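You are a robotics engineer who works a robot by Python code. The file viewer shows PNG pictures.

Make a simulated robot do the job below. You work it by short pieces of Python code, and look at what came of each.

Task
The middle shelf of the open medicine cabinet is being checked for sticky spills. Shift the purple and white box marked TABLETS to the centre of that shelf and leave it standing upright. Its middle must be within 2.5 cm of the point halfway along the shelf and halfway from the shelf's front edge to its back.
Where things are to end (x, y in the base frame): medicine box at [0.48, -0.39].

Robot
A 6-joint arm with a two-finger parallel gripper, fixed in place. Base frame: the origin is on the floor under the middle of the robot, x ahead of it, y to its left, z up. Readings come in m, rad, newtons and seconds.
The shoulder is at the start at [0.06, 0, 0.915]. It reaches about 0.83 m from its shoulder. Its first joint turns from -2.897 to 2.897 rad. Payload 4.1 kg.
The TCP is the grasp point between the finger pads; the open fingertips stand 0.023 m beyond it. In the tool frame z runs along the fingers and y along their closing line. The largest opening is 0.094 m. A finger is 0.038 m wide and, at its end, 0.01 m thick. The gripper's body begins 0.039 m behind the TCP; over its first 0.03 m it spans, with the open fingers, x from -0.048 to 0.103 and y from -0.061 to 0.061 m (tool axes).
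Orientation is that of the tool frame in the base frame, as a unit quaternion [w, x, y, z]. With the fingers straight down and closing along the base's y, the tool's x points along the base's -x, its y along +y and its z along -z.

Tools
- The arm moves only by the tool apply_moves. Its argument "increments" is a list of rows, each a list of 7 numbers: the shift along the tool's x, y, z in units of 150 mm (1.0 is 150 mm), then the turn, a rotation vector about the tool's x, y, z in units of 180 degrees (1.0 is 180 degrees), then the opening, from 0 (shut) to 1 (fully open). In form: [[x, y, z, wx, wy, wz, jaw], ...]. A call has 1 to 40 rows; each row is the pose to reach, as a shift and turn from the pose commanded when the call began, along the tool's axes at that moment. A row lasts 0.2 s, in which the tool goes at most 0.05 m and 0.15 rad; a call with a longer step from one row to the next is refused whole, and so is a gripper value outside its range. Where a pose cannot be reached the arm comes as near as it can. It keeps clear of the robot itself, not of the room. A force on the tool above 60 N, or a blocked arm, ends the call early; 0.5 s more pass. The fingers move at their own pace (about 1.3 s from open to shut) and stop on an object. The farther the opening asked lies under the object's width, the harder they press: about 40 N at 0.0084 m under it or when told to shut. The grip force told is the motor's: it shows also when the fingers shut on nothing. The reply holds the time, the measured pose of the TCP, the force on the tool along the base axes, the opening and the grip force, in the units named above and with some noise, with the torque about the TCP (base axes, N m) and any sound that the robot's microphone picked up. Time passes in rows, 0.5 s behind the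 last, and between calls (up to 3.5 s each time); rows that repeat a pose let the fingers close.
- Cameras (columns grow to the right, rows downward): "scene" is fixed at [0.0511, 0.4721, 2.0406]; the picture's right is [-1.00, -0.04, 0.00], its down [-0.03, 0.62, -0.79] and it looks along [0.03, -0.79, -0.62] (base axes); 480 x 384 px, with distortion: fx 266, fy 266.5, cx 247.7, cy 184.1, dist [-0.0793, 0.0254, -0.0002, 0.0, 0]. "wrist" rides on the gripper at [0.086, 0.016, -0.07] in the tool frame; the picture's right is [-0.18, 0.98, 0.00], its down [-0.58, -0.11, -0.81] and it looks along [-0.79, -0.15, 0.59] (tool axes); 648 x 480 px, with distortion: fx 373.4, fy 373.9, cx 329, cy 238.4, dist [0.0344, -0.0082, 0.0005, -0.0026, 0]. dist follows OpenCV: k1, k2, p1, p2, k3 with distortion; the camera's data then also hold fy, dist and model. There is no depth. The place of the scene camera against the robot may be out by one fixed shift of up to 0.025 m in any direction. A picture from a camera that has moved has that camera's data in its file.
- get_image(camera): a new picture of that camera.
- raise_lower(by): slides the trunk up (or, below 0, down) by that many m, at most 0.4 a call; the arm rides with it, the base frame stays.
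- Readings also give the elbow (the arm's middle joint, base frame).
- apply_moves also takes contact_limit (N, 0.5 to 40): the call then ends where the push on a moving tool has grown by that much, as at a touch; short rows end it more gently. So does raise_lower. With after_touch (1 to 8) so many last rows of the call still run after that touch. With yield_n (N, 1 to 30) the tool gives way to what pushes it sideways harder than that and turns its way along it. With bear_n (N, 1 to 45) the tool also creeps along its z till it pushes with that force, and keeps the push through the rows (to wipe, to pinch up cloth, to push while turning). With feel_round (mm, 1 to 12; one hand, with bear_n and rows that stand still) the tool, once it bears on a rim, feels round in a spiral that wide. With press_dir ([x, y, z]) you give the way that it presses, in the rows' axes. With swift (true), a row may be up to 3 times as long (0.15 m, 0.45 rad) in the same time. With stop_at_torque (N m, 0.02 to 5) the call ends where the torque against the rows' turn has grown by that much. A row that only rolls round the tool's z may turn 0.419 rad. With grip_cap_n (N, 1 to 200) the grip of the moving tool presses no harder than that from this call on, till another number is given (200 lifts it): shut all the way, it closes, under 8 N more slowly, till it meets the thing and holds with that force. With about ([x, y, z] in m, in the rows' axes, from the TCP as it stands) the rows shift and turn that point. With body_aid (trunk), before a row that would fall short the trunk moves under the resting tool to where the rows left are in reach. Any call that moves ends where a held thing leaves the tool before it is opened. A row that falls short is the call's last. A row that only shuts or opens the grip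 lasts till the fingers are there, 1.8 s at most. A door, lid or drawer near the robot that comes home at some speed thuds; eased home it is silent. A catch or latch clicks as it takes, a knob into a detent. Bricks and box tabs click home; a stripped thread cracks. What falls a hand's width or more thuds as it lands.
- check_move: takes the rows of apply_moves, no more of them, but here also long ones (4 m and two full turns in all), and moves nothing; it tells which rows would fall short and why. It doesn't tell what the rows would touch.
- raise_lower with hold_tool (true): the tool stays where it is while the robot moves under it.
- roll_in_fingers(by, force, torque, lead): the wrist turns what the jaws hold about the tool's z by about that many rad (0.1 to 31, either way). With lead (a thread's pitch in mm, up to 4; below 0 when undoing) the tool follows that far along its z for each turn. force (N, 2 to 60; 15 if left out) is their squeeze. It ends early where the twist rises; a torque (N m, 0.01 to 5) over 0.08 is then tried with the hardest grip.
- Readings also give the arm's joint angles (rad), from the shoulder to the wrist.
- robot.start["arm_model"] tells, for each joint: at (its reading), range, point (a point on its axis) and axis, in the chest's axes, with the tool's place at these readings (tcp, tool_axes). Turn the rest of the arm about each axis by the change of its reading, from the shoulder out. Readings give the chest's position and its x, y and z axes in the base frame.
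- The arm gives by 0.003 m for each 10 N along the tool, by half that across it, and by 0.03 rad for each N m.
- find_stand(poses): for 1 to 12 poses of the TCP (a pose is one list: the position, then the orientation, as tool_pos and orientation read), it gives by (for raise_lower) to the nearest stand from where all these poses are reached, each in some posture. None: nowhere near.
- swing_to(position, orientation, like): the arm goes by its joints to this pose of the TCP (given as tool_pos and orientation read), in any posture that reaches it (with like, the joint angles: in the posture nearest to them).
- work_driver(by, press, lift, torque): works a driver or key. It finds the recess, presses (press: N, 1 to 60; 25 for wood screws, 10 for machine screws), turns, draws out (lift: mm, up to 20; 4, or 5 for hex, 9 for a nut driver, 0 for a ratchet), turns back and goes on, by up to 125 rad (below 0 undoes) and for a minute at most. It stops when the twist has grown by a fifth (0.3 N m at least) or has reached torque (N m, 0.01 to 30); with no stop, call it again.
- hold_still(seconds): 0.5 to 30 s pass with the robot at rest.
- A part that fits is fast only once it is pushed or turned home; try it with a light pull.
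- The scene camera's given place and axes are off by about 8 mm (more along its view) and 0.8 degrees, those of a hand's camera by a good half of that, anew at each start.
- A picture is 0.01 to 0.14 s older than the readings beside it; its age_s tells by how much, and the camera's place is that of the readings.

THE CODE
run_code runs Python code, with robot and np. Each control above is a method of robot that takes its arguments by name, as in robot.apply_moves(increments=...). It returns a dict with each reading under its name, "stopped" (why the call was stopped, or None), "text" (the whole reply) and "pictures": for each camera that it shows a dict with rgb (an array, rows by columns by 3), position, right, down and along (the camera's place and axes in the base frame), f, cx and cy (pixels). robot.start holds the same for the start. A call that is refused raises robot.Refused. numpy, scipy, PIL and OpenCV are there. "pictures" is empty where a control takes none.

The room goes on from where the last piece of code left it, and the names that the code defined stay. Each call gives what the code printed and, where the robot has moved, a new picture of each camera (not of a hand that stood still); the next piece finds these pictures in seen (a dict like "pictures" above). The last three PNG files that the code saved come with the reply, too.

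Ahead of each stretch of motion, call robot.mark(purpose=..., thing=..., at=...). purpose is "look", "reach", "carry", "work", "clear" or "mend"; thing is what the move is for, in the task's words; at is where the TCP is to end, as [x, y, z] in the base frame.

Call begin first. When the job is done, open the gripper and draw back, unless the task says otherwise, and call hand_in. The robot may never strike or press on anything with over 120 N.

Request:
begin()

```text
The code runs in /workdir/runs/start0.
t: 0.0
tool_pos: [0.3946, -0.0892, 1.2218]
orientation: [-0.001, -0.001, 1.0, 0.0]
wrist_force: [-0.4, 0.3, 0.1]
torque: [-0.03, 0.01, 0.05]
gripper_width: 0.094
grip_force: 0.0
joint angles: [0.26, 0.066, 0.0, 1.07, 0.0, 2.005, -0.26]
elbow: [0.1134, -0.0162, 1.2234]
trunk travel left (down, up): [-0.345, 0.245]
chest position: [-0.0005, 0.0006, 0.9147]
chest axes: [[1.0, 0.0, 0.0], [0.0, 1.0, 0.0], [0.0, 0.0, 1.0]]
at 0 s; pictures: scene, wrist
```

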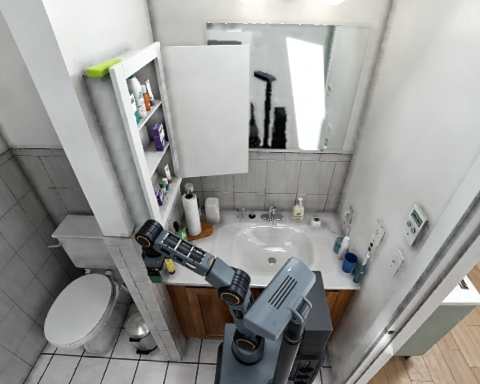

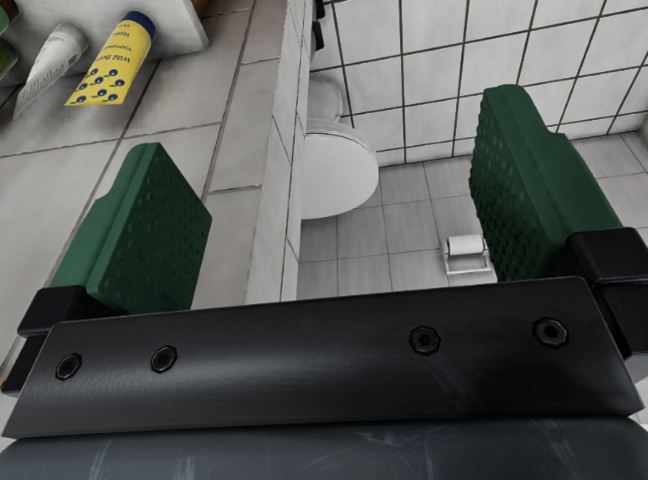

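```python
from PIL import Image
import cv2
s=robot.start
for k,v in s.items():
    if k not in('pictures',): print(k,v)
for c,p in s['pictures'].items():
    print(c,{k:v for k,v in p.items() if k!='rgb'})
im=Image.fromarray(s['pictures']['scene']['rgb'])
im.resize((1440,1152),Image.LANCZOS).save('a.png')
im.crop((80,30,240,290)).resize((960,1560),Image.LANCZOS).save('b.png')
```

```text
stopped None
text t: 0.0
tool_pos: [0.3946, -0.0892, 1.2218]
orientation: [-0.001, -0.001, 1.0, 0.0]
wrist_force: [-0.4, 0.3, 0.1]
torque: [-0.03, 0.01, 0.05]
gripper_width: 0.094
grip_force: 0.0
joint angles: [0.26, 0.066, 0.0, 1.07, 0.0, 2.005, -0.26]
elbow: [0.1134, -0.0162, 1.2234]
trunk travel left (down, up): [-0.345, 0.245]
chest position: [-0.0005, 0.0006, 0.9147]
chest axes: [[1.0, 0.0, 0.0], [0.0, 1.0, 0.0], [0.0, 0.0, 1.0]]
t 0.0
tool_pos [0.3946, -0.0892, 1.2218]
orientation [-0.001, -0.001, 1.0, 0.0]
wrist_force [-0.4, 0.3, 0.1]
torque [-0.03, 0.01, 0.05]
gripper_width 0.094
grip_force 0.0
joint angles [0.26, 0.066, 0.0, 1.07, 0.0, 2.005, -0.26]
elbow [0.1134, -0.0162, 1.2234]
trunk travel left (down, up) [-0.345, 0.245]
chest position [-0.0005, 0.0006, 0.9147]
chest axes [[1.0, 0.0, 0.0], [0.0, 1.0, 0.0], [0.0, 0.0, 1.0]]
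arm_model {'at': [0.25936, 0.06685, 0.0, 1.06901, 0.0, 2.00556, -0.25936], 'range': [[-2.86234, 2.86234], [-1.46608, 2.05949], [0.0, 0.0], [0.03491, 2.56563], [-2.86234, 2.86234], [-2.00713, 2.00713], [-3.00197, 3.00197]], 'point': [[0.06, 0.0, -0.1608], [0.06, 0.0, 0.0001], [0.0661, -0.0016, 0.0935], [0.1151, -0.0147, 0.3091], [0.1949, -0.0358, 0.3874], [0.3956, -0.0891, 0.4839], [0.3956, -0.0891, 0.4139]], 'axis': [[0.0, 0.0, -1.0], [0.2565, 0.9665, 0.0], [0.0, 0.0, 0.0], [0.2565, 0.9665, 0.0], [0.8766, -0.2327, 0.4212], [0.2565, 0.9665, 0.0], [0.0, 0.0, -1.0]], 'slides': [False, False, False, False, False, False, False], 'tcp': [0.3956, -0.0891, 0.3069], 'tool_axes': [[-1.0, 0.0, 0.0], [0.0, 1.0, 0.0], [0.0, 0.0, -1.0]]}
scene {'position': array([0.0511, 0.4721, 2.0406]), 'right': array([-0.9992, -0.0405,  0.    ]), 'down': array([-0.025 ,  0.617 , -0.7865]), 'along': array([ 0.0318, -0.7859, -0.6175]), 'f': 266.0, 'cx': 247.7, 'cy': 184.1, 'fy': 266.5, 'dist': array([-0.0793,  0.0254, -0.0002,  0.    ,  0.    ]), 'model': 'radial', 'age_s': 0.045}
wrist {'position': array([ 0.3076, -0.0737,  1.2907]), 'right': array([1.836e-01, 9.830e-01, 9.000e-04]), 'down': array([ 0.5821, -0.1094,  0.8057]), 'along': array([ 0.7921, -0.1474, -0.5923]), 'f': 373.4, 'cx': 329.0, 'cy': 238.4, 'fy': 373.9, 'dist': array([ 0.0344, -0.0082,  0.0005, -0.0026,  0.    ]), 'model': 'radial', 'age_s': 0.051}
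at 0 s; pictures: a.png, b.png
```

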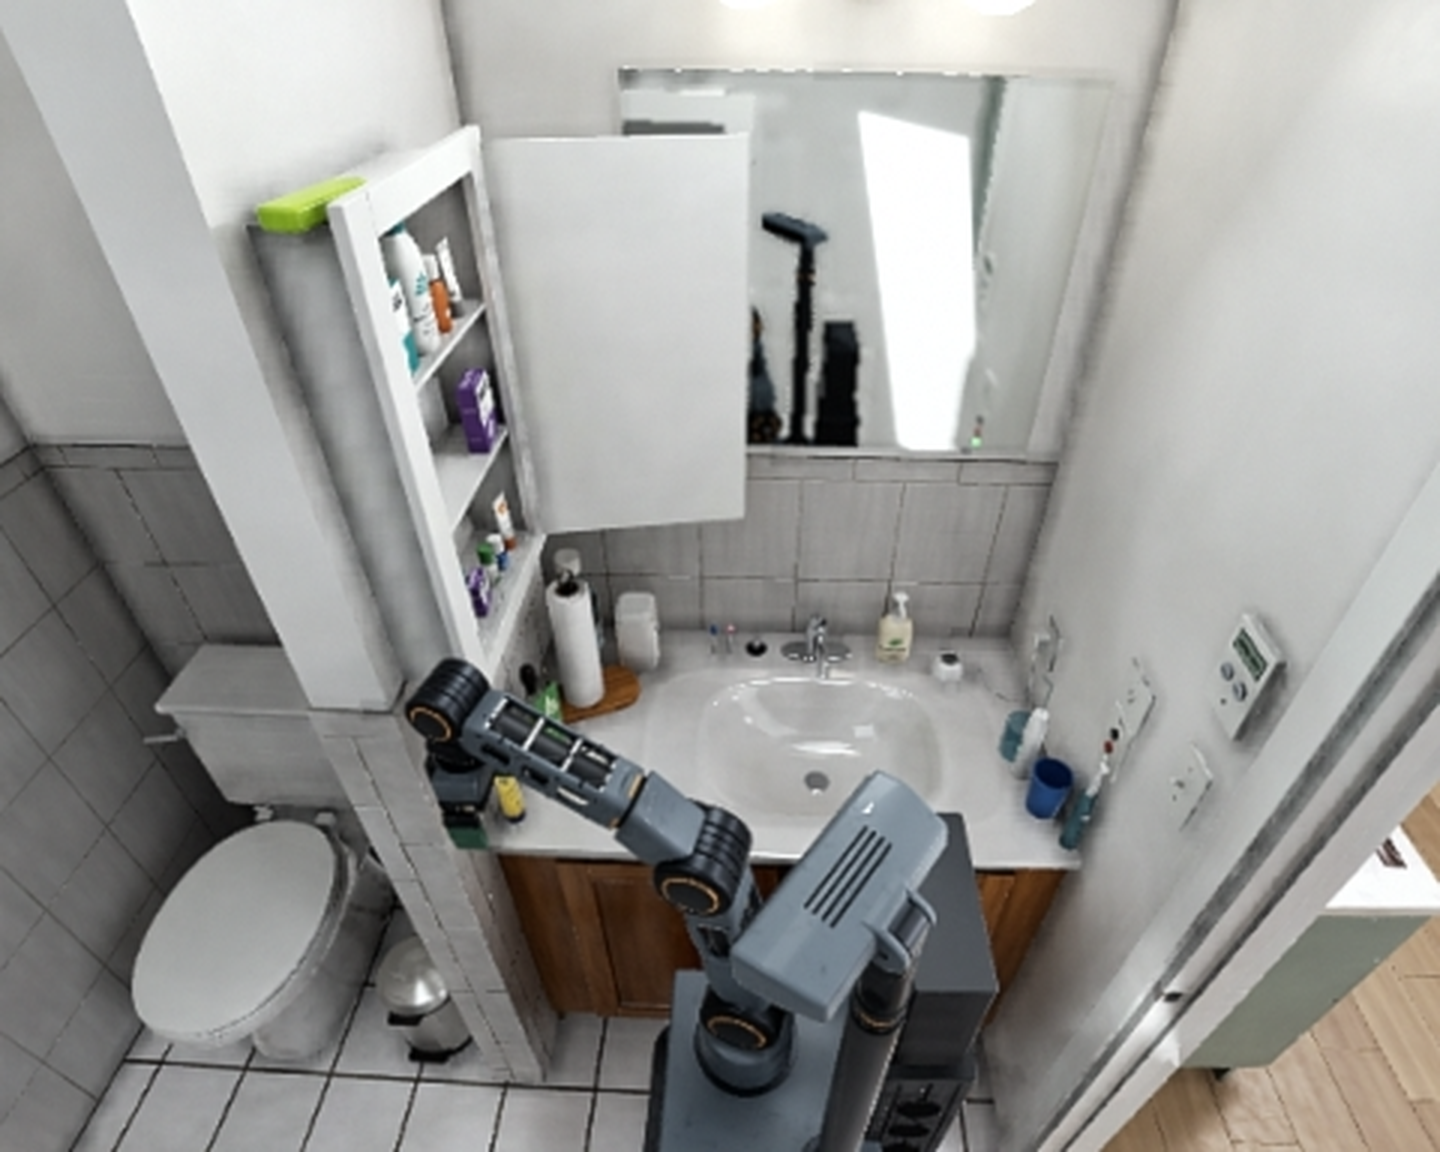

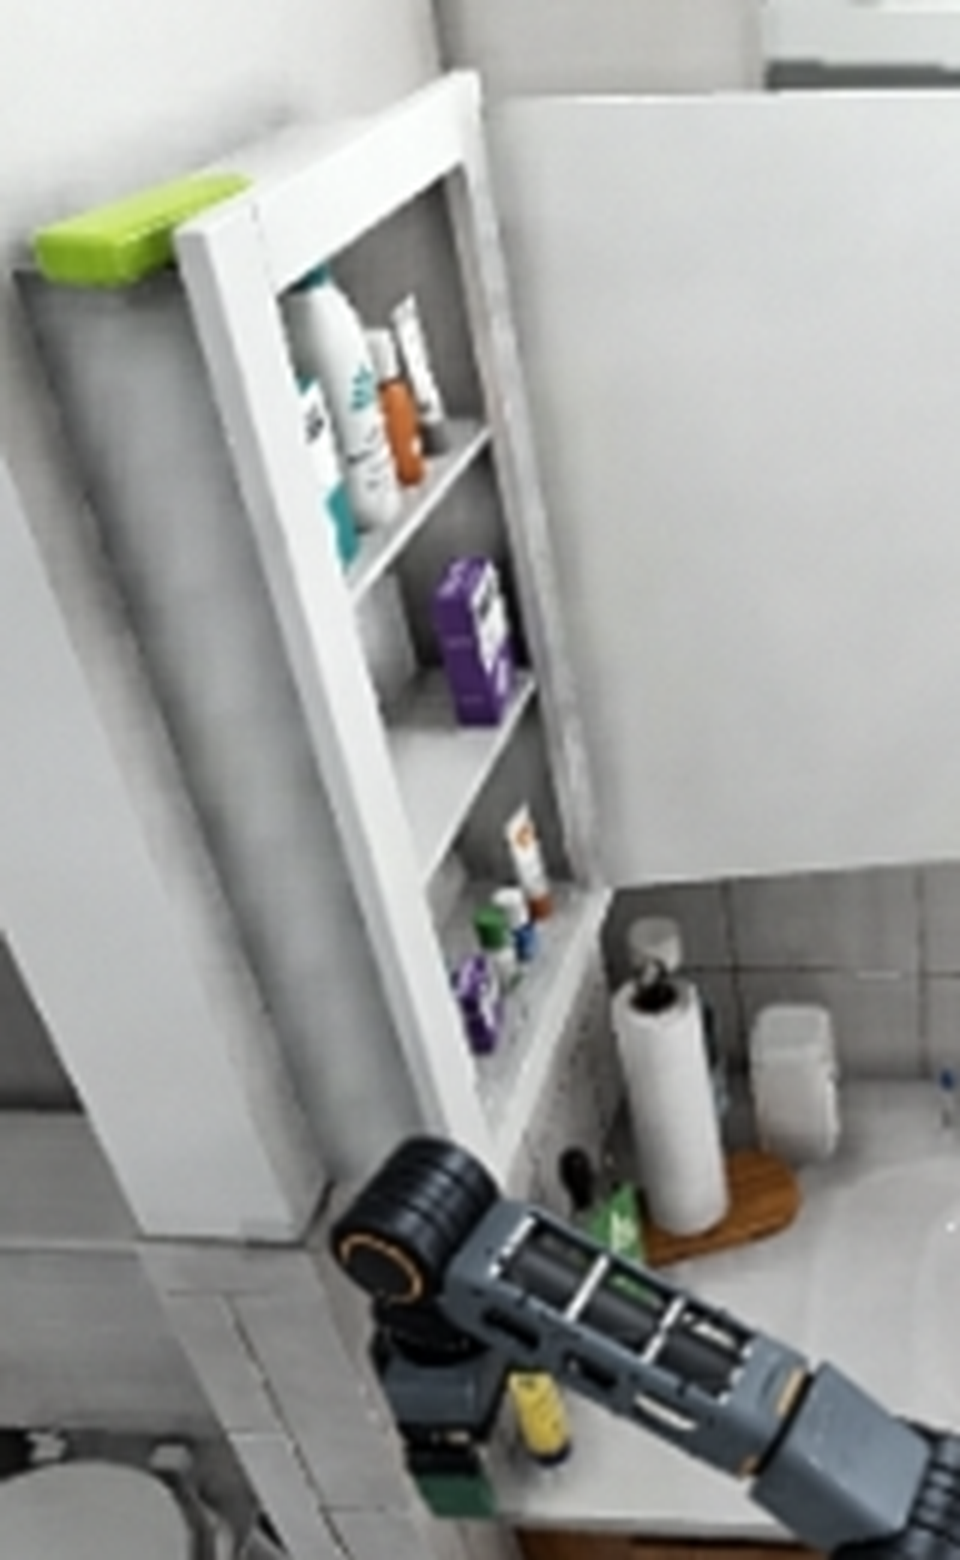

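```python
from scipy.spatial.transform import Rotation as R
def ray(p,u,v):
    K=np.array([[p['f'],0,p['cx']],[0,p.get('fy',p['f']),p['cy']],[0,0,1]])
    n=cv2.undistortPoints(np.array([[[u,v]]],float),K,np.array(p['dist']))[0,0]
    d=n[0]*np.array(p['right'])+n[1]*np.array(p['down'])+np.array(p['along'])
    return np.array(p['position']),d/np.linalg.norm(d)
def hit(p,u,v,ax,val):
    o,d=ray(p,u,v); return o+d*(val-o[ax])/d[ax]
def proj(p,P):
    P=np.atleast_2d(P)-np.array(p['position'])
    C=np.stack([P@np.array(p['right']),P@np.array(p['down']),P@np.array(p['along'])],1)
    K=np.array([[p['f'],0,p['cx']],[0,p.get('fy',p['f']),p['cy']],[0,0,1]])
    return cv2.projectPoints(C,np.zeros(3),np.zeros(3),K,np.array(p['dist']))[0][:,0]
np.set_printoptions(precision=4,suppress=True)
S0=s['pictures']['scene']
ims=[]
for i in range(8):
    r=robot.get_image(camera='scene'); ims.append(r['pictures']['scene']['rgb'].astype(float))
avg=np.mean(ims,0).astype(np.uint8)
S0avg=avg
Image.fromarray(avg).crop((125,95,185,215)).resize((720,1440),Image.BICUBIC).save('a.png')
def b(u,v): return (80+u/6-0.5,30+v/6-0.5)
pts={'frame top near':b(180,230),'frame top far':b(478,72),'frame bottom far':b(610,890),'frame bottom near':b(500,1190),
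'upper shelf far':b(490,430),'upper shelf near':b(352,598),'mid shelf far':b(533,678),'mid shelf near':b(425,880),'box bottom near front':b(497,724),'box bottom near back':b(458,724),'box top near front':b(468,598),'box top far front':b(490,560),'box bottom far':b(515,680),'mid shelf back far':b(415,675)}
for k,(u,v) in pts.items():
    print(k,[hit(S0,u,v,0,x) for x in (0.41,0.43,0.45)])
for u,v in [(249,44),(248,172),(161,46),(181,177)]:
    print([hit(S0,u,v,1,y) for y in (-0.55,-0.6,-0.65)])
print(proj(S0,[[0.48,-0.39,z] for z in (1.3,1.35,1.4,1.45,1.5)]))
```

```text
frame top near [array([ 0.41  , -0.1732,  1.8779]), array([ 0.43  , -0.2092,  1.8688]), array([ 0.45  , -0.2451,  1.8597])]
frame top far [array([ 0.41  , -0.5565,  1.8701]), array([ 0.43  , -0.6138,  1.8606]), array([ 0.45  , -0.6712,  1.8511])]
frame bottom far [array([ 0.41  , -0.5282,  1.2825]), array([ 0.43  , -0.5839,  1.2403]), array([ 0.45  , -0.6397,  1.1981])]
frame bottom near [array([ 0.41  , -0.2161,  1.273 ]), array([ 0.43  , -0.2545,  1.2302]), array([ 0.45  , -0.2928,  1.1874])]
upper shelf far [array([ 0.41  , -0.4668,  1.6825]), array([ 0.43  , -0.5192,  1.6626]), array([ 0.45  , -0.5715,  1.6426])]
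upper shelf near [array([ 0.41  , -0.2361,  1.6836]), array([ 0.43  , -0.2755,  1.6637]), array([ 0.45  , -0.315 ,  1.6438])]
mid shelf far [array([ 0.41  , -0.4567,  1.5141]), array([ 0.43  , -0.5085,  1.4847]), array([ 0.45  , -0.5602,  1.4554])]
mid shelf near [array([ 0.41  , -0.2325,  1.5106]), array([ 0.43  , -0.2717,  1.4811]), array([ 0.45  , -0.311 ,  1.4515])]
box bottom near front [array([ 0.41  , -0.3805,  1.5238]), array([ 0.43 , -0.428,  1.495]), array([ 0.45  , -0.4756,  1.4662])]
box bottom near back [array([ 0.41  , -0.3239,  1.5577]), array([ 0.43  , -0.3683,  1.5308]), array([ 0.45  , -0.4127,  1.5039])]
box top near front [array([ 0.41  , -0.3787,  1.6123]), array([ 0.43  , -0.4261,  1.5885]), array([ 0.45  , -0.4735,  1.5646])]
box top far front [array([ 0.41  , -0.4246,  1.6153]), array([ 0.43  , -0.4746,  1.5916]), array([ 0.45  , -0.5246,  1.5679])]
box bottom far [array([ 0.41  , -0.4248,  1.5305]), array([ 0.43  , -0.4748,  1.5021]), array([ 0.45  , -0.5248,  1.4737])]
mid shelf back far [array([ 0.41  , -0.2842,  1.6128]), array([ 0.43  , -0.3264,  1.589 ]), array([ 0.45  , -0.3685,  1.5651])]
[array([ 0.0879, -0.55  ,  1.8618]), array([ 0.0897, -0.6   ,  1.8531]), array([ 0.0915, -0.65  ,  1.8443])]
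[array([ 0.091, -0.55 ,  1.31 ]), array([ 0.093 , -0.6   ,  1.2743]), array([ 0.0949, -0.65  ,  1.2386])]
[array([ 0.4038, -0.55  ,  1.8562]), array([ 0.421 , -0.6   ,  1.8472]), array([ 0.4383, -0.65  ,  1.8382])]
[array([ 0.4179, -0.55  ,  1.2711]), array([ 0.4358, -0.6   ,  1.2334]), array([ 0.4538, -0.65  ,  1.1958])]
[[157.3554 193.2554]
 [154.8951 184.2159]
 [152.3162 174.6721]
 [149.6114 164.5868]
 [146.7731 153.9199]]
at 0 s; pictures: a.png
```

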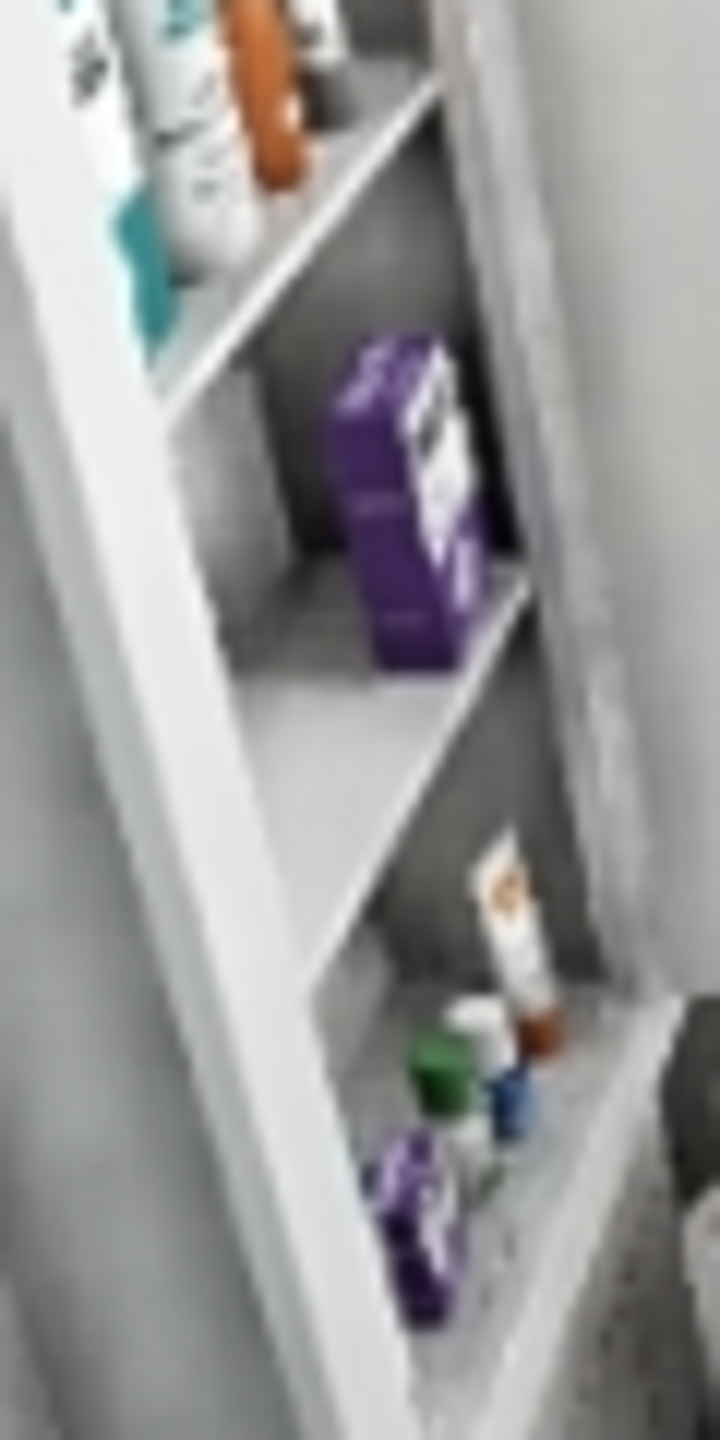

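```python
from scipy.optimize import least_squares
M=s['arm_model']; q0=np.array(M['at']); rng=np.array(M['range'])
def fk(q,chest_z=0.9147,allpts=False):
    T=np.eye(4); pts=[]
    for i in range(7):
        a=np.array(M['axis'][i]); p=np.array(M['point'][i])
        pts.append((T@np.r_[p,1])[:3]+[0,0,chest_z])
        if np.linalg.norm(a)<.1: continue
        Rm=R.from_rotvec(a/np.linalg.norm(a)*(q[i]-q0[i])).as_matrix()
        A=np.eye(4);A[:3,:3]=Rm;A[:3,3]=p-Rm@p
        T=T@A
    P=(T@np.r_[M['tcp'],1])[:3]+[0,0,chest_z]
    Rt=T[:3,:3]@np.array(M['tool_axes']).T
    return (P,Rt,np.array(pts)) if allpts else (P,Rt)
idx=[0,1,3,4,5,6]
def ik(P,Rt,cz,seed):
    def f(x):
        q=np.zeros(7);q[idx]=x
        p,r=fk(q,cz)
        return np.r_[p-P,0.2*R.from_matrix(r@Rt.T).as_rotvec()]
    x0=np.clip(np.array(seed)[idx],rng[idx,0]+1e-4,rng[idx,1]-1e-4)
    o=least_squares(f,x0,bounds=(rng[idx,0],rng[idx,1]))
    q=np.zeros(7);q[idx]=o.x
    return q,np.linalg.norm(o.fun)
def Rtool(yaw=0,pitch=0):
    # camera up; yaw about z (deg), pitch down positive
    B=np.array([[0,0,1],[0,-1,0],[1,0,0]],float).T
    return R.from_euler('ZY',[yaw,pitch],degrees=True).as_matrix()@B
def quat(Rm):
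    x,y,z,w=R.from_matrix(Rm).as_quat(); return [w,x,y,z]
print(np.linalg.det(Rtool()))
for P,yaw,pit in [([0.45,-0.47,1.53],0,0),([0.45,-0.49,1.53],0,0),([0.45,-0.47,1.53],-10,0),([0.35,-0.47,1.53],0,0),([0.33,-0.42,1.58],0,0),([0.33,-0.42,1.6],0,-15),([0.475,-0.39,1.53],0,0)]:
    for seed in ([1.1,0.6,0,0.4,-1.2,1.2,-1.5],[1.1,0.6,0,0.4,1.2,1.2,1.5],[1.1,0.6,0,0.4,1.2,1.2,-1.5]):
        print(P,yaw,pit,ik(np.array(P),Rtool(yaw,pit),0.9147+0.245,seed))
print(robot.find_stand(poses=[[0.45,-0.47,1.53]+quat(Rtool()),[0.475,-0.39,1.53]+quat(Rtool()),[0.33,-0.45,1.56]+quat(Rtool())]))
```

```text
1.0
[0.45, -0.47, 1.53] 0 0 (array([ 1.1453,  0.5888,  0.    ,  0.6927, -1.6992, -1.1642, -1.2552]), np.float64(5.7089016556432085e-12))
[0.45, -0.47, 1.53] 0 0 (array([1.1451, 0.5889, 0.    , 0.6926, 1.4422, 1.164 , 1.8867]), np.float64(5.418801499609128e-13))
[0.45, -0.47, 1.53] 0 0 (array([ 0.9484,  0.7882,  0.    ,  0.0349,  0.5338,  1.0539, -3.002 ]), np.float64(0.16556581061427925))
[0.45, -0.49, 1.53] 0 0 (array([ 1.1608,  0.75  ,  0.    ,  0.414 , -1.741 , -1.1961, -1.1318]), np.float64(5.079246215854895e-11))
[0.45, -0.49, 1.53] 0 0 (array([1.1606, 0.75  , 0.    , 0.4138, 1.4004, 1.1959, 2.0101]), np.float64(3.0928991997979348e-09))
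[0.45, -0.49, 1.53] 0 0 (array([ 0.9588,  0.808 ,  0.    ,  0.0349,  0.5189,  1.0018, -3.002 ]), np.float64(0.1668501685027259))
[0.45, -0.47, 1.53] -10 0 (array([ 1.1144,  0.4445,  0.    ,  0.9213, -1.7182, -0.9552, -1.3191]), np.float64(6.112769253540467e-12))
[0.45, -0.47, 1.53] -10 0 (array([1.1142, 0.4445, 0.    , 0.9212, 1.4232, 0.9549, 1.8228]), np.float64(4.0193421799062876e-09))
[0.45, -0.47, 1.53] -10 0 (array([ 0.9134,  0.7934,  0.    ,  0.0349,  0.3655,  0.9902, -3.002 ]), np.float64(0.14316287489971644))
[0.35, -0.47, 1.53] 0 0 (array([ 1.3349,  0.417 ,  0.    ,  0.9628, -1.6163, -1.3394, -1.3746]), np.float64(2.3374183539821616e-11))
[0.35, -0.47, 1.53] 0 0 (array([1.3347, 0.417 , 0.    , 0.9626, 1.5251, 1.3391, 1.7672]), np.float64(9.565107278076477e-14))
[0.35, -0.47, 1.53] 0 0 (array([ 1.1967,  0.7253,  0.    ,  0.0349,  0.8531,  1.3404, -3.002 ]), np.float64(0.18566379017860718))
[0.33, -0.42, 1.58] 0 0 (array([ 1.3529,  0.2649,  0.    ,  1.0241, -1.6322, -1.3618, -1.2827]), np.float64(1.612386819476176e-11))
[0.33, -0.42, 1.58] 0 0 (array([1.3527, 0.2649, 0.    , 1.024 , 1.5092, 1.3615, 1.8591]), np.float64(7.356156569393475e-10))
[0.33, -0.42, 1.58] 0 0 (array([ 1.2387,  0.6242,  0.    ,  0.0349,  0.9631,  1.4382, -3.002 ]), np.float64(0.17001441076564835))
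[0.33, -0.42, 1.6] 0 -15 (array([ 1.3393,  0.2338,  0.    ,  1.1471, -1.3486, -1.3012, -1.4419]), np.float64(8.99423707985342e-12))
[0.33, -0.42, 1.6] 0 -15 (array([1.339 , 0.2338, 0.    , 1.1469, 1.7929, 1.3009, 1.7   ]), np.float64(3.5667044082380056e-10))
[0.33, -0.42, 1.6] 0 -15 (array([ 1.2311,  0.6185,  0.    ,  0.0349,  0.9693,  1.2411, -3.002 ]), np.float64(0.1734475949535628))
[0.475, -0.39, 1.53] 0 0 (array([ 1.0229,  0.3059,  0.    ,  1.123 , -1.6567, -1.0291, -1.4052]), np.float64(1.3742141148391504e-09))
[0.475, -0.39, 1.53] 0 0 (array([1.0227, 0.3059, 0.    , 1.1229, 1.4847, 1.0289, 1.7367]), np.float64(2.1050287452645906e-11))
[0.475, -0.39, 1.53] 0 0 (array([ 0.8335,  0.7347,  0.    ,  0.0349,  0.4946,  1.1633, -3.002 ]), np.float64(0.15722164981455508))
{'stopped': None, 'text': 'by: None', 'by': None, 'pictures': {}}
at 0 s; pictures: scene, wrist
```

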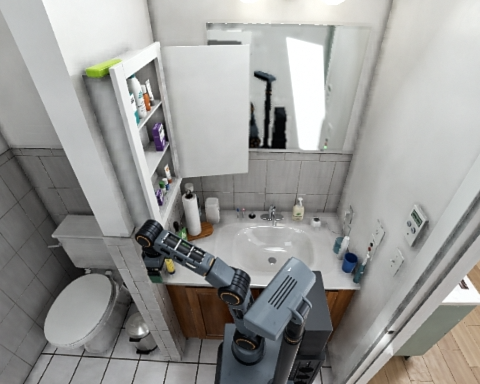

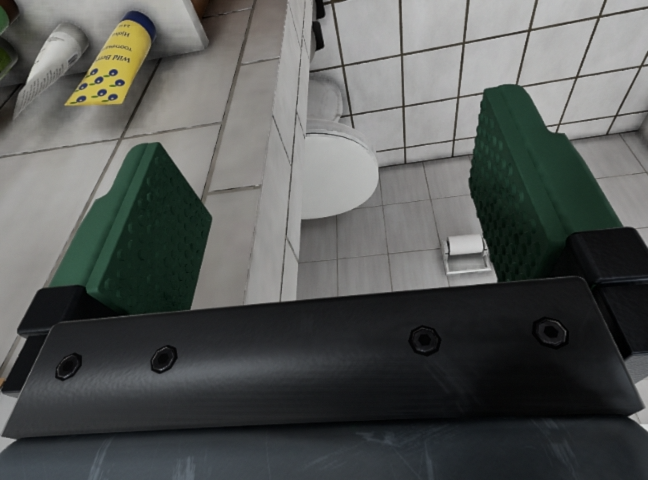

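```python
for P,yaw,pit in [([0.45,-0.47,1.53],0,0),([0.45,-0.45,1.53],0,0),([0.45,-0.47,1.53],-10,0),([0.45,-0.47,1.53],0,-10),([0.35,-0.47,1.53],0,0),([0.33,-0.42,1.58],0,0),([0.33,-0.42,1.6],0,-15),([0.475,-0.39,1.53],0,0)]:
    print(P,yaw,pit,robot.find_stand(poses=[P+quat(Rtool(yaw,pit))])['text'])
```

```text
[0.45, -0.47, 1.53] 0 0 by: None
[0.45, -0.45, 1.53] 0 0 by: None
[0.45, -0.47, 1.53] -10 0 by: None
[0.45, -0.47, 1.53] 0 -10 by: None
[0.35, -0.47, 1.53] 0 0 by: None
[0.33, -0.42, 1.58] 0 0 by: None
[0.33, -0.42, 1.6] 0 -15 by: 0.2
[0.475, -0.39, 1.53] 0 0 by: 0.2
at 0 s; pictures: scene, wrist
```

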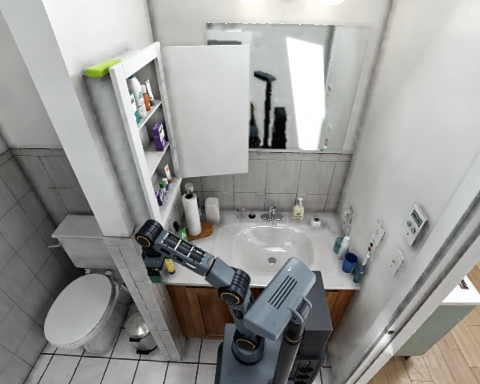

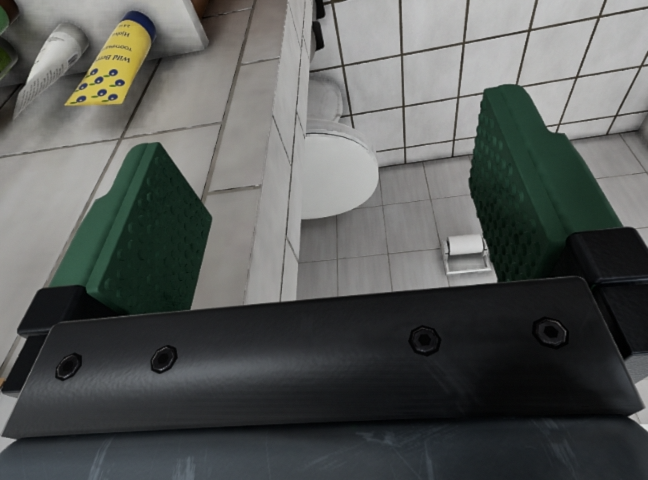

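```python
robot.mark(purpose='reach',thing='purple and white box marked TABLETS',at=[0.395,-0.089,1.467])
r=robot.raise_lower(by=0.245); print(r['text'])
def pose(r):
    w,x,y,z=r['orientation']; return np.array(r['tool_pos']),R.from_quat([x,y,z,w]).as_matrix()
def rows(P0,R0,poses):
    return [list(R0.T@(np.array(P)-P0)/0.15)+list(R.from_matrix(R0.T@Rm).as_rotvec()/np.pi)+[j] for P,Rm,j in poses]
```

```text
t: 3.5
tool_pos: [0.3957, -0.0879, 1.4652]
orientation: [-0.001, -0.001, 1.0, 0.0]
wrist_force: [0.5, 0.5, 0.2]
torque: [-0.03, -0.01, 0.0]
gripper_width: 0.094
grip_force: 0.0
joint angles: [0.258, 0.065, 0.0, 1.073, 0.0, 2.004, -0.258]
elbow: [0.1127, -0.012, 1.4703]
trunk travel left (down, up): [-0.59, 0.0]
chest position: [0.0002, -0.0008, 1.1596]
chest axes: [[1.0, 0.0, 0.0001], [0.0, 1.0, -0.0001], [-0.0001, 0.0001, 1.0]]
at 3 s; pictures: scene, wrist
```

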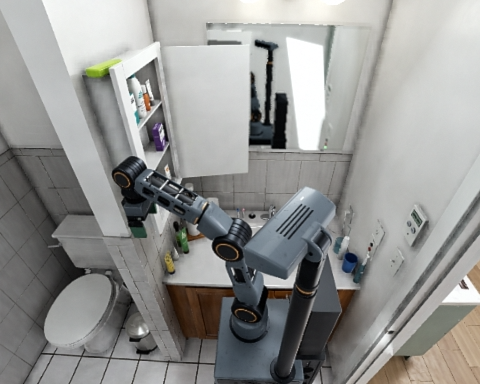

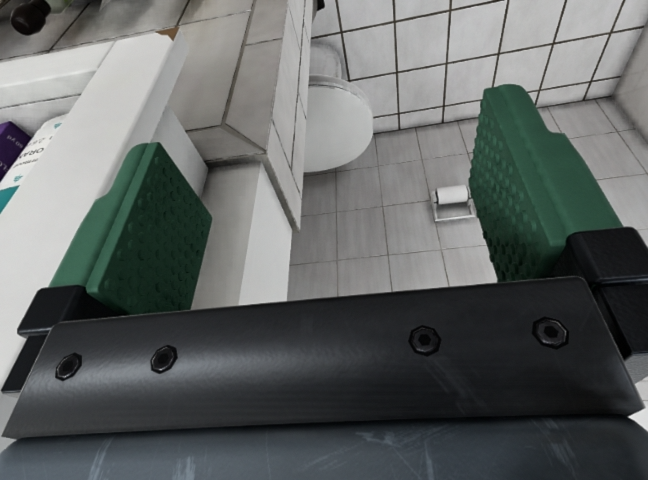

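```python
W1=seen['wrist']; 
print([hit(W1,u,v,0,0.42) for u,v in [(155,33),(105,185)]])
CZ=1.1597
P0,R0=pose(r); qa=np.array(r['joint angles'])
PL=np.array([0.33,-0.44,1.575]); RL=Rtool(0,0)
qb,e=ik(PL,RL,CZ,[1.1,0.6,0,0.4,1.2,1.2,1.5]);print(qb,e)
hand=np.array([[x,y,z] for x in(-0.05,0.11) for y in(-0.065,0.065) for z in(-0.039,-0.11)]+[[x,y,0.023] for x in(-.019,.019) for y in(-.058,.058)])
def clear(P,Rm):
    H=P+hand@Rm.T
    dc=np.hypot(np.maximum(0.415-H[:,0],0),np.maximum(H[:,1]+0.19,0)).min()
    return round(dc,3),round((H[:,1]+0.56).min(),3),round(0.52-H[:,0].max(),3)
N=28; path=[]
for i in range(1,N+1):
    t=i/N
    u=0.7*t+0.3*(3*t*t-2*t**3)
    q=qa+(qb-qa)*u
    q[1]-=0.30*np.sin(np.pi*u**0.8)
    q[3]+=0.30*np.sin(np.pi*u**0.8)
    P,Rm,pts=fk(q,CZ,True)
    pp=path[-1] if path else (P0,R0)
    print(i,P,clear(P,Rm),pts[5],pts[3],round(np.linalg.norm(P-pp[0]),3),round(R.from_matrix(Rm@pp[1].T).magnitude(),3))
    path.append((P,Rm,1.0))
print(robot.check_move(increments=rows(P0,R0,path+[(np.array([0.38,-0.47,1.53]),RL,1),(np.array([0.45,-0.47,1.53]),RL,1)]))['text'])
```

```text
[array([ 0.42  , -0.2243,  1.2478]), array([ 0.42  , -0.2041,  1.4058])]
[1.3623 0.3395 0.     0.9349 1.5091 1.3716 1.8733] 3.043617126813464e-09
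1 [ 0.3843 -0.0891  1.4673] (np.float64(0.029), np.float64(0.399), np.float64(0.082)) [ 0.3804 -0.0946  1.6442] [ 0.1011 -0.0122  1.4711] 0.012 0.08
2 [ 0.377  -0.0903  1.4679] (np.float64(0.021), np.float64(0.391), np.float64(0.086)) [ 0.3686 -0.1016  1.6443] [ 0.0913 -0.0104  1.4723] 0.007 0.086
3 [ 0.371  -0.0918  1.4683] (np.float64(0.022), np.float64(0.383), np.float64(0.089)) [ 0.3574 -0.1091  1.6439] [ 0.0828 -0.0084  1.4731] 0.006 0.092
4 [ 0.3663 -0.0935  1.4687] (np.float64(0.029), np.float64(0.375), np.float64(0.091)) [ 0.3469 -0.1169  1.6431] [ 0.0753 -0.0063  1.4736] 0.005 0.099
5 [ 0.3627 -0.0955  1.4694] (np.float64(0.038), np.float64(0.368), np.float64(0.093)) [ 0.3369 -0.125   1.642 ] [ 0.0688 -0.0041  1.4739] 0.004 0.105
6 [ 0.3604 -0.098   1.4705] (np.float64(0.048), np.float64(0.36), np.float64(0.094)) [ 0.3275 -0.1335  1.6408] [ 0.0636 -0.0019  1.474 ] 0.004 0.111
7 [ 0.3593 -0.1012  1.472 ] (np.float64(0.058), np.float64(0.353), np.float64(0.094)) [ 0.3188 -0.1425  1.6393] [0.0597 0.0001 1.474 ] 0.004 0.116
8 [ 0.3595 -0.1053  1.4741] (np.float64(0.067), np.float64(0.347), np.float64(0.095)) [ 0.3107 -0.1519  1.6378] [0.057  0.0017 1.474 ] 0.005 0.121
9 [ 0.3609 -0.1106  1.4769] (np.float64(0.052), np.float64(0.341), np.float64(0.095)) [ 0.3033 -0.162   1.6362] [0.0557 0.0028 1.474 ] 0.006 0.125
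10 [ 0.3632 -0.1172  1.4803] (np.float64(0.036), np.float64(0.335), np.float64(0.096)) [ 0.2965 -0.1728  1.6346] [0.0556 0.0031 1.474 ] 0.008 0.128
11 [ 0.3665 -0.1254  1.4845] (np.float64(0.024), np.float64(0.329), np.float64(0.091)) [ 0.2903 -0.1844  1.633 ] [0.0567 0.0025 1.474 ] 0.01 0.131
12 [ 0.3704 -0.1353  1.4893] (np.float64(0.014), np.float64(0.324), np.float64(0.086)) [ 0.2845 -0.1969  1.6313] [0.0589 0.0009 1.474 ] 0.012 0.134
13 [ 0.3747 -0.1471  1.4948] (np.float64(0.0), np.float64(0.318), np.float64(0.082)) [ 0.279  -0.2103  1.6296] [ 0.0619 -0.0019  1.474 ] 0.014 0.135
14 [ 0.379  -0.1607  1.5008] (np.float64(0.0), np.float64(0.312), np.float64(0.078)) [ 0.2736 -0.2246  1.6279] [ 0.0656 -0.006   1.4739] 0.016 0.136
15 [ 0.3831 -0.1762  1.5072] (np.float64(0.0), np.float64(0.29), np.float64(0.076)) [ 0.2682 -0.2398  1.6259] [ 0.0697 -0.0113  1.4737] 0.017 0.137
16 [ 0.3866 -0.1934  1.5139] (np.float64(0.0), np.float64(0.266), np.float64(0.075)) [ 0.2626 -0.2557  1.6237] [ 0.0741 -0.0179  1.4732] 0.019 0.136
17 [ 0.3893 -0.2123  1.5208] (np.float64(0.0), np.float64(0.243), np.float64(0.075)) [ 0.2565 -0.2723  1.6213] [ 0.0784 -0.0256  1.4724] 0.02 0.135
18 [ 0.3908 -0.2325  1.5276] (np.float64(0.0), np.float64(0.219), np.float64(0.075)) [ 0.25   -0.2894  1.6185] [ 0.0825 -0.0344  1.4713] 0.021 0.134
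19 [ 0.3909 -0.2538  1.5342] (np.float64(0.0), np.float64(0.197), np.float64(0.077)) [ 0.2428 -0.3067  1.6154] [ 0.0861 -0.044   1.4698] 0.022 0.132
20 [ 0.3896 -0.2759  1.5406] (np.float64(0.0), np.float64(0.176), np.float64(0.081)) [ 0.2349 -0.3241  1.6119] [ 0.0892 -0.0543  1.4679] 0.023 0.129
21 [ 0.3867 -0.2985  1.5467] (np.float64(0.0), np.float64(0.155), np.float64(0.087)) [ 0.2263 -0.3413  1.608 ] [ 0.0916 -0.065   1.4656] 0.024 0.125
22 [ 0.3822 -0.3211  1.5522] (np.float64(0.0), np.float64(0.136), np.float64(0.095)) [ 0.2169 -0.3581  1.6037] [ 0.0932 -0.076   1.4629] 0.024 0.121
23 [ 0.3762 -0.3434  1.5573] (np.float64(0.0), np.float64(0.119), np.float64(0.104)) [ 0.207  -0.3743  1.5992] [ 0.0941 -0.0869  1.4598] 0.024 0.117
24 [ 0.3688 -0.365   1.5619] (np.float64(0.01), np.float64(0.103), np.float64(0.115)) [ 0.1965 -0.3896  1.5944] [ 0.0942 -0.0976  1.4565] 0.023 0.111
25 [ 0.3602 -0.3858  1.5659] (np.float64(0.023), np.float64(0.089), np.float64(0.128)) [ 0.1857 -0.404   1.5895] [ 0.0935 -0.108   1.453 ] 0.023 0.106
26 [ 0.3507 -0.4053  1.5694] (np.float64(0.035), np.float64(0.076), np.float64(0.14)) [ 0.1747 -0.4172  1.5846] [ 0.0923 -0.1178  1.4493] 0.022 0.099
27 [ 0.3405 -0.4234  1.5724] (np.float64(0.049), np.float64(0.065), np.float64(0.154)) [ 0.1637 -0.4292  1.5797] [ 0.0906 -0.1269  1.4456] 0.021 0.093
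28 [ 0.33  -0.44   1.575] (np.float64(0.062), np.float64(0.055), np.float64(0.167)) [ 0.153 -0.44   1.575] [ 0.0885 -0.1352  1.442 ] 0.02 0.085
would fall short: row 28 (row 28: the arm is stretched; short by 0.019 m and 5.794 rad; another posture of the arm reaches the last pose; with body_aid the robot looks for a place from which the rows are in reach)
at 3 s; pictures: scene, wrist
```

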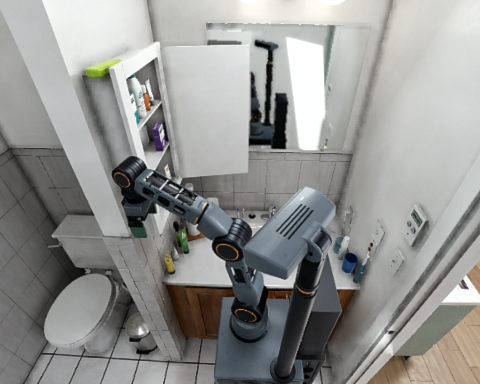

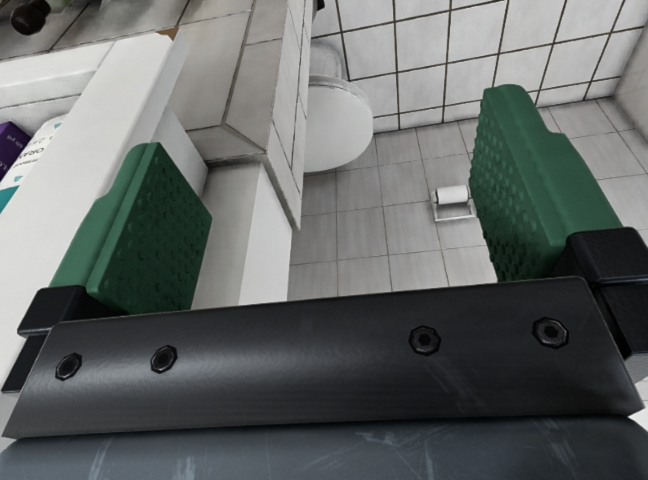

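```python
def rows(P0,R0,poses):
    out=[];prev=np.zeros(3)
    for P,Rm,j in poses:
        v=R.from_matrix(R0.T@Rm).as_rotvec(); n=np.linalg.norm(v)
        if n>1e-6:
            v2=v*(n-2*np.pi)/n
            if np.linalg.norm(v2-prev)<np.linalg.norm(v-prev): v=v2
        prev=v
        out.append([float(a) for a in list(R0.T@(np.array(P)-P0)/0.15)+list(v/np.pi)+[j]])
    return out
N=26; path=[]; q=qa.copy()
C1=np.array([0.30,-0.10,1.475]);C2=np.array([0.30,-0.28,1.55])
for i in range(1,N+1):
    t=i/N
    u=0.7*t+0.3*(3*t*t-2*t**3)
    _,Rm=fk(qa+(qb-qa)*u,CZ)
    P=(1-u)**3*P0+3*u*(1-u)**2*C1+3*u*u*(1-u)*C2+u**3*PL
    q,e=ik(P,Rm,CZ,q)
    pp=path[-1] if path else (P0,R0)
    print(i,P,np.array(clear(P,Rm)),q,round(e,4),round(np.linalg.norm(P-pp[0]),3),round(R.from_matrix(Rm@pp[1].T).magnitude(),3))
    path.append((P,Rm,1.0))
print(rows(P0,R0,path)[-2:])
print(robot.check_move(increments=rows(P0,R0,path+[(np.array([0.38,-0.47,1.53]),RL,1),(np.array([0.45,-0.47,1.53]),RL,1)]))['text'])
```

```text
1 [ 0.3878 -0.0893  1.4662] [0.028 0.398 0.078] [ 0.2861  0.0304  0.      1.1139  0.0425  1.9836 -0.1949] 0.0 0.008 0.087
2 [ 0.3798 -0.0917  1.4676] [0.019 0.389 0.083] [ 0.3228 -0.0019  0.      1.1476  0.0889  1.9671 -0.1322] 0.0 0.009 0.093
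3 [ 0.3717 -0.0953  1.4695] [0.021 0.378 0.088] [ 0.3667 -0.0325  0.      1.1783  0.1392  1.9515 -0.0686] 0.0 0.009 0.101
4 [ 0.3638 -0.1002  1.4718] [0.031 0.367 0.093] [ 0.418  -0.0603  0.      1.2052  0.1935  1.9376 -0.0047] 0.0 0.01 0.108
5 [ 0.3561 -0.1065  1.4747] [0.047 0.355 0.099] [ 0.4769 -0.0844  0.      1.2276  0.2519  1.9257  0.0593] 0.0 0.01 0.115
6 [ 0.3489 -0.1143  1.4782] [0.064 0.342 0.105] [ 0.543  -0.1036  0.      1.2452  0.3143  1.9163  0.1237] 0.0 0.011 0.122
7 [ 0.3421 -0.1235  1.4821] [0.062 0.33  0.112] [ 0.6152 -0.1172  0.      1.2575  0.3805  1.9096  0.189 ] 0.0 0.012 0.127
8 [ 0.3359 -0.1343  1.4866] [0.048 0.317 0.119] [ 0.692  -0.1245  0.      1.2643  0.4501  1.9055  0.2566] 0.0 0.013 0.132
9 [ 0.3304 -0.1465  1.4915] [0.036 0.305 0.127] [ 0.7712 -0.125   0.      1.2657  0.5224  1.9033  0.3277] 0.0 0.014 0.137
10 [ 0.3256 -0.1602  1.4968] [0.031 0.294 0.132] [ 0.8505 -0.1185  0.      1.2618  0.5967  1.902   0.4038] 0.0 0.015 0.14
11 [ 0.3216 -0.1751  1.5024] [0.038 0.283 0.135] [ 0.9274 -0.1054  0.      1.2527  0.672   1.9002  0.4861] 0.0 0.016 0.143
12 [ 0.3183 -0.1913  1.5083] [0.033 0.274 0.138] [ 0.9998 -0.0863  0.      1.2391  0.7474  1.8963  0.575 ] 0.0 0.018 0.145
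13 [ 0.3157 -0.2085  1.5144] [0.037 0.265 0.142] [ 1.0663 -0.0619  0.      1.2214  0.8221  1.889   0.6704] 0.0 0.018 0.147
14 [ 0.3139 -0.2265  1.5206] [0.04  0.239 0.145] [ 1.1257 -0.0334  0.      1.2005  0.8952  1.8768  0.7716] 0.0 0.019 0.147
15 [ 0.3128 -0.2453  1.5267] [0.044 0.213 0.149] [ 1.1776 -0.0016  0.      1.177   0.9661  1.8589  0.8772] 0.0 0.02 0.147
16 [ 0.3123 -0.2645  1.5328] [0.047 0.189 0.152] [1.222  0.0323 0.     1.1519 1.034  1.8347 0.9853] 0.0 0.02 0.146
17 [ 0.3125 -0.284   1.5387] [0.049 0.167 0.154] [1.2591 0.0673 0.     1.1258 1.0983 1.8043 1.0942] 0.0 0.02 0.144
18 [ 0.3132 -0.3036  1.5444] [0.05  0.147 0.155] [1.2894 0.1026 0.     1.0996 1.1588 1.7678 1.2019] 0.0 0.02 0.141
19 [ 0.3144 -0.323   1.5497] [0.052 0.129 0.157] [1.3134 0.1376 0.     1.0739 1.2151 1.726  1.3067] 0.0 0.02 0.137
20 [ 0.316  -0.3421  1.5547] [0.054 0.114 0.159] [1.3319 0.1716 0.     1.0492 1.2674 1.6798 1.4073] 0.0 0.02 0.133
21 [ 0.318  -0.3607  1.5592] [0.056 0.1   0.161] [1.3455 0.2042 0.     1.0259 1.3157 1.6301 1.5025] 0.0 0.019 0.128
22 [ 0.3202 -0.3785  1.5633] [0.058 0.088 0.163] [1.3548 0.2352 0.     1.0043 1.3605 1.5782 1.5913] 0.0 0.018 0.122
23 [ 0.3225 -0.3956  1.5669] [0.059 0.077 0.164] [1.3605 0.2643 0.     0.9844 1.4019 1.5252 1.6732] 0.0 0.018 0.115
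24 [ 0.325  -0.4116  1.5701] [0.061 0.069 0.166] [1.3633 0.2914 0.     0.9662 1.4403 1.4724 1.7476] 0.0 0.016 0.108
25 [ 0.3275 -0.4264  1.5728] [0.061 0.061 0.166] [1.3637 0.3165 0.     0.9497 1.476  1.4208 1.8143] 0.0 0.015 0.101
26 [ 0.33  -0.44   1.575] [0.062 0.055 0.167] [1.3623 0.3395 0.     0.9349 1.5091 1.3716 1.8733] 0.0 0.014 0.092
[[0.46039037303894137, -2.2558231357257608, -0.7161958897732922, -0.6755477029742033, -0.013023475721419927, 0.7040226926535441, 1.0], [0.444156902352862, -2.346451176430981, -0.7311178430976466, -0.7081319828795909, -0.0007074257905384541, 0.7067171403337678, 1.0]]
every row is in reach
at 3 s; pictures: scene, wrist
```

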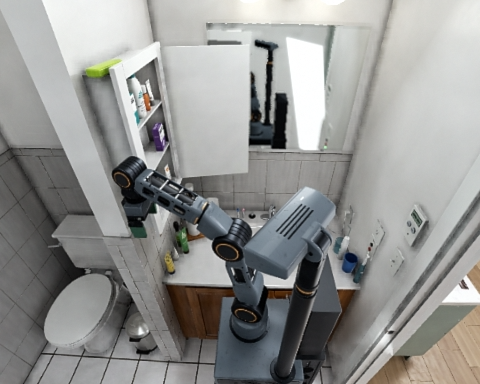

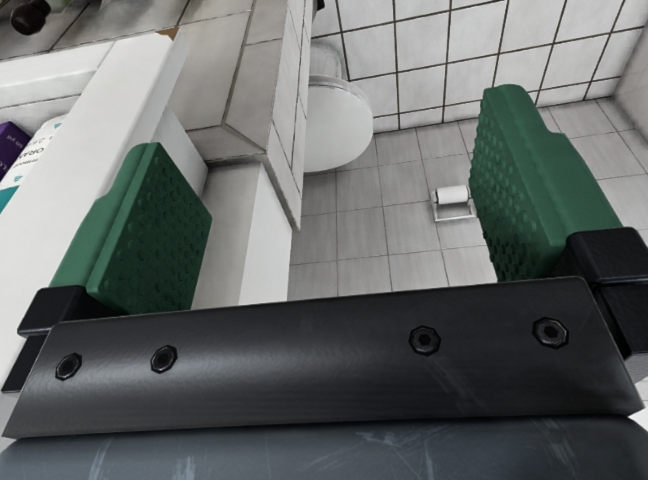

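```python
N=28; path=[]
PL=np.array([0.33,-0.435,1.575])
C1=np.array([0.295,-0.075,1.475]);C2=np.array([0.29,-0.27,1.55])
for i in range(1,N+1):
    t=i/N
    u=0.7*t+0.3*(3*t*t-2*t**3)
    _,Rm=fk(qa+(qb-qa)*u,CZ)
    P=(1-u)**3*P0+3*u*(1-u)**2*C1+3*u*u*(1-u)*C2+u**3*PL
    path.append((P,Rm,1.0))
print(min(clear(P,Rm)[0] for P,Rm,_ in path))
inc=rows(P0,R0,path)
c=robot.check_move(increments=inc)['text'];print(c)
if 'every row' in c:
    robot.mark(purpose='reach',thing='purple and white box marked TABLETS',at=list(PL))
    r=robot.apply_moves(increments=inc);print(r['text'])
```

```text
0.023
every row is in reach
t: 9.6
tool_pos: [0.3292, -0.4355, 1.5772]
orientation: [0.0, 0.708, 0.001, 0.707]
wrist_force: [-0.4, -0.3, 0.4]
torque: [0.02, 0.03, -0.05]
gripper_width: 0.094
grip_force: 0.0
joint angles: [1.363, 0.328, 0.0, 0.944, 1.508, 1.375, 1.874]
elbow: [0.0913, -0.1316, 1.4456]
joints allow a turn about the tool's z of: [1.047, -4.887]
trunk travel left (down, up): [-0.59, 0.0]
chest position: [0.0002, -0.0007, 1.1596]
chest axes: [[1.0, 0.0, 0.0001], [0.0, 1.0, -0.0001], [-0.0001, 0.0001, 1.0]]
at 10 s; pictures: scene, wrist
```

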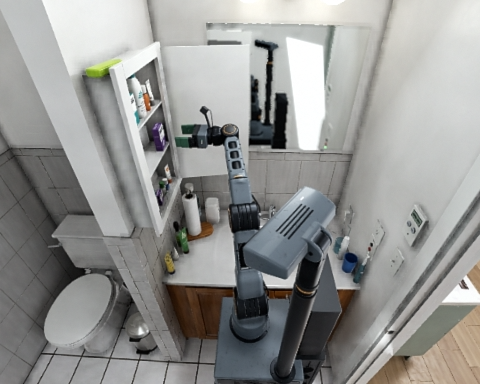

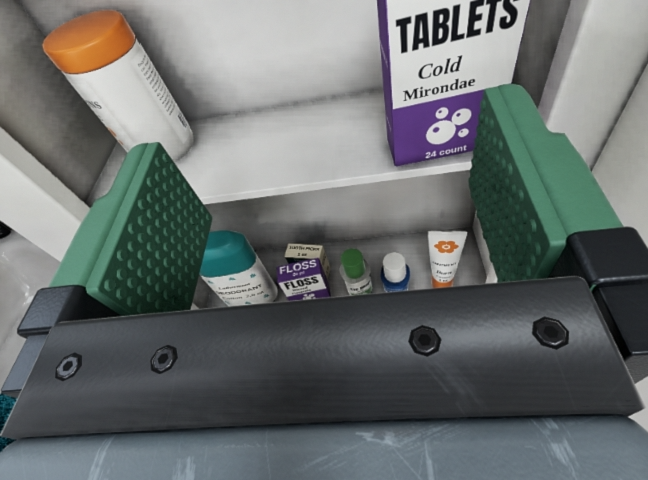

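```python
def grab(cam,n=6):
    ims=[]
    for i in range(n):
        p=robot.get_image(camera=cam)['pictures'][cam]; ims.append(p['rgb'].astype(float))
    p=dict(p);p['rgb']=np.mean(ims,0).astype(np.uint8);return p
W2=grab('wrist');S2=grab('scene')
print({k:v for k,v in W2.items() if k!='rgb'})
Image.fromarray(W2['rgb']).crop((348,0,648,240)).resize((1500,1200),Image.BICUBIC).save('a.png')
Image.fromarray(W2['rgb']).crop((0,0,400,300)).resize((1600,1200),Image.BICUBIC).save('b.png')
Image.fromarray(S2['rgb']).crop((130,90,250,190)).resize((1440,1200),Image.BICUBIC).save('c.png')
def tri(obs):
    A=np.zeros((3,3));bb=np.zeros(3);rs=[]
    for p,u,v in obs:
        o,d=ray(p,u,v);Mx=np.eye(3)-np.outer(d,d);A+=Mx;bb+=Mx@o;rs.append((Mx,o))
    X=np.linalg.solve(A,bb);return X,np.array([np.linalg.norm(m@(X-o)) for m,o in rs])
print(tri([(W2,395,165),(S0,125+458/12-.5,95+672/12-.5)]))
```

```text
{'position': array([ 0.26  , -0.4525,  1.6638]), 'right': array([ 0.0041, -0.9832, -0.1827]), 'down': array([-0.8071,  0.1045, -0.581 ]), 'along': array([ 0.5903,  0.1498, -0.7931]), 'f': 373.4, 'cx': 329.0, 'cy': 238.4, 'fy': 373.9, 'dist': array([ 0.0344, -0.0082,  0.0005, -0.0026,  0.    ]), 'model': 'radial', 'age_s': 0.039}
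(array([ 0.4474, -0.4629,  1.4774]), array([0.0062, 0.0062]))
at 10 s; pictures: a.png, b.png, c.png
```

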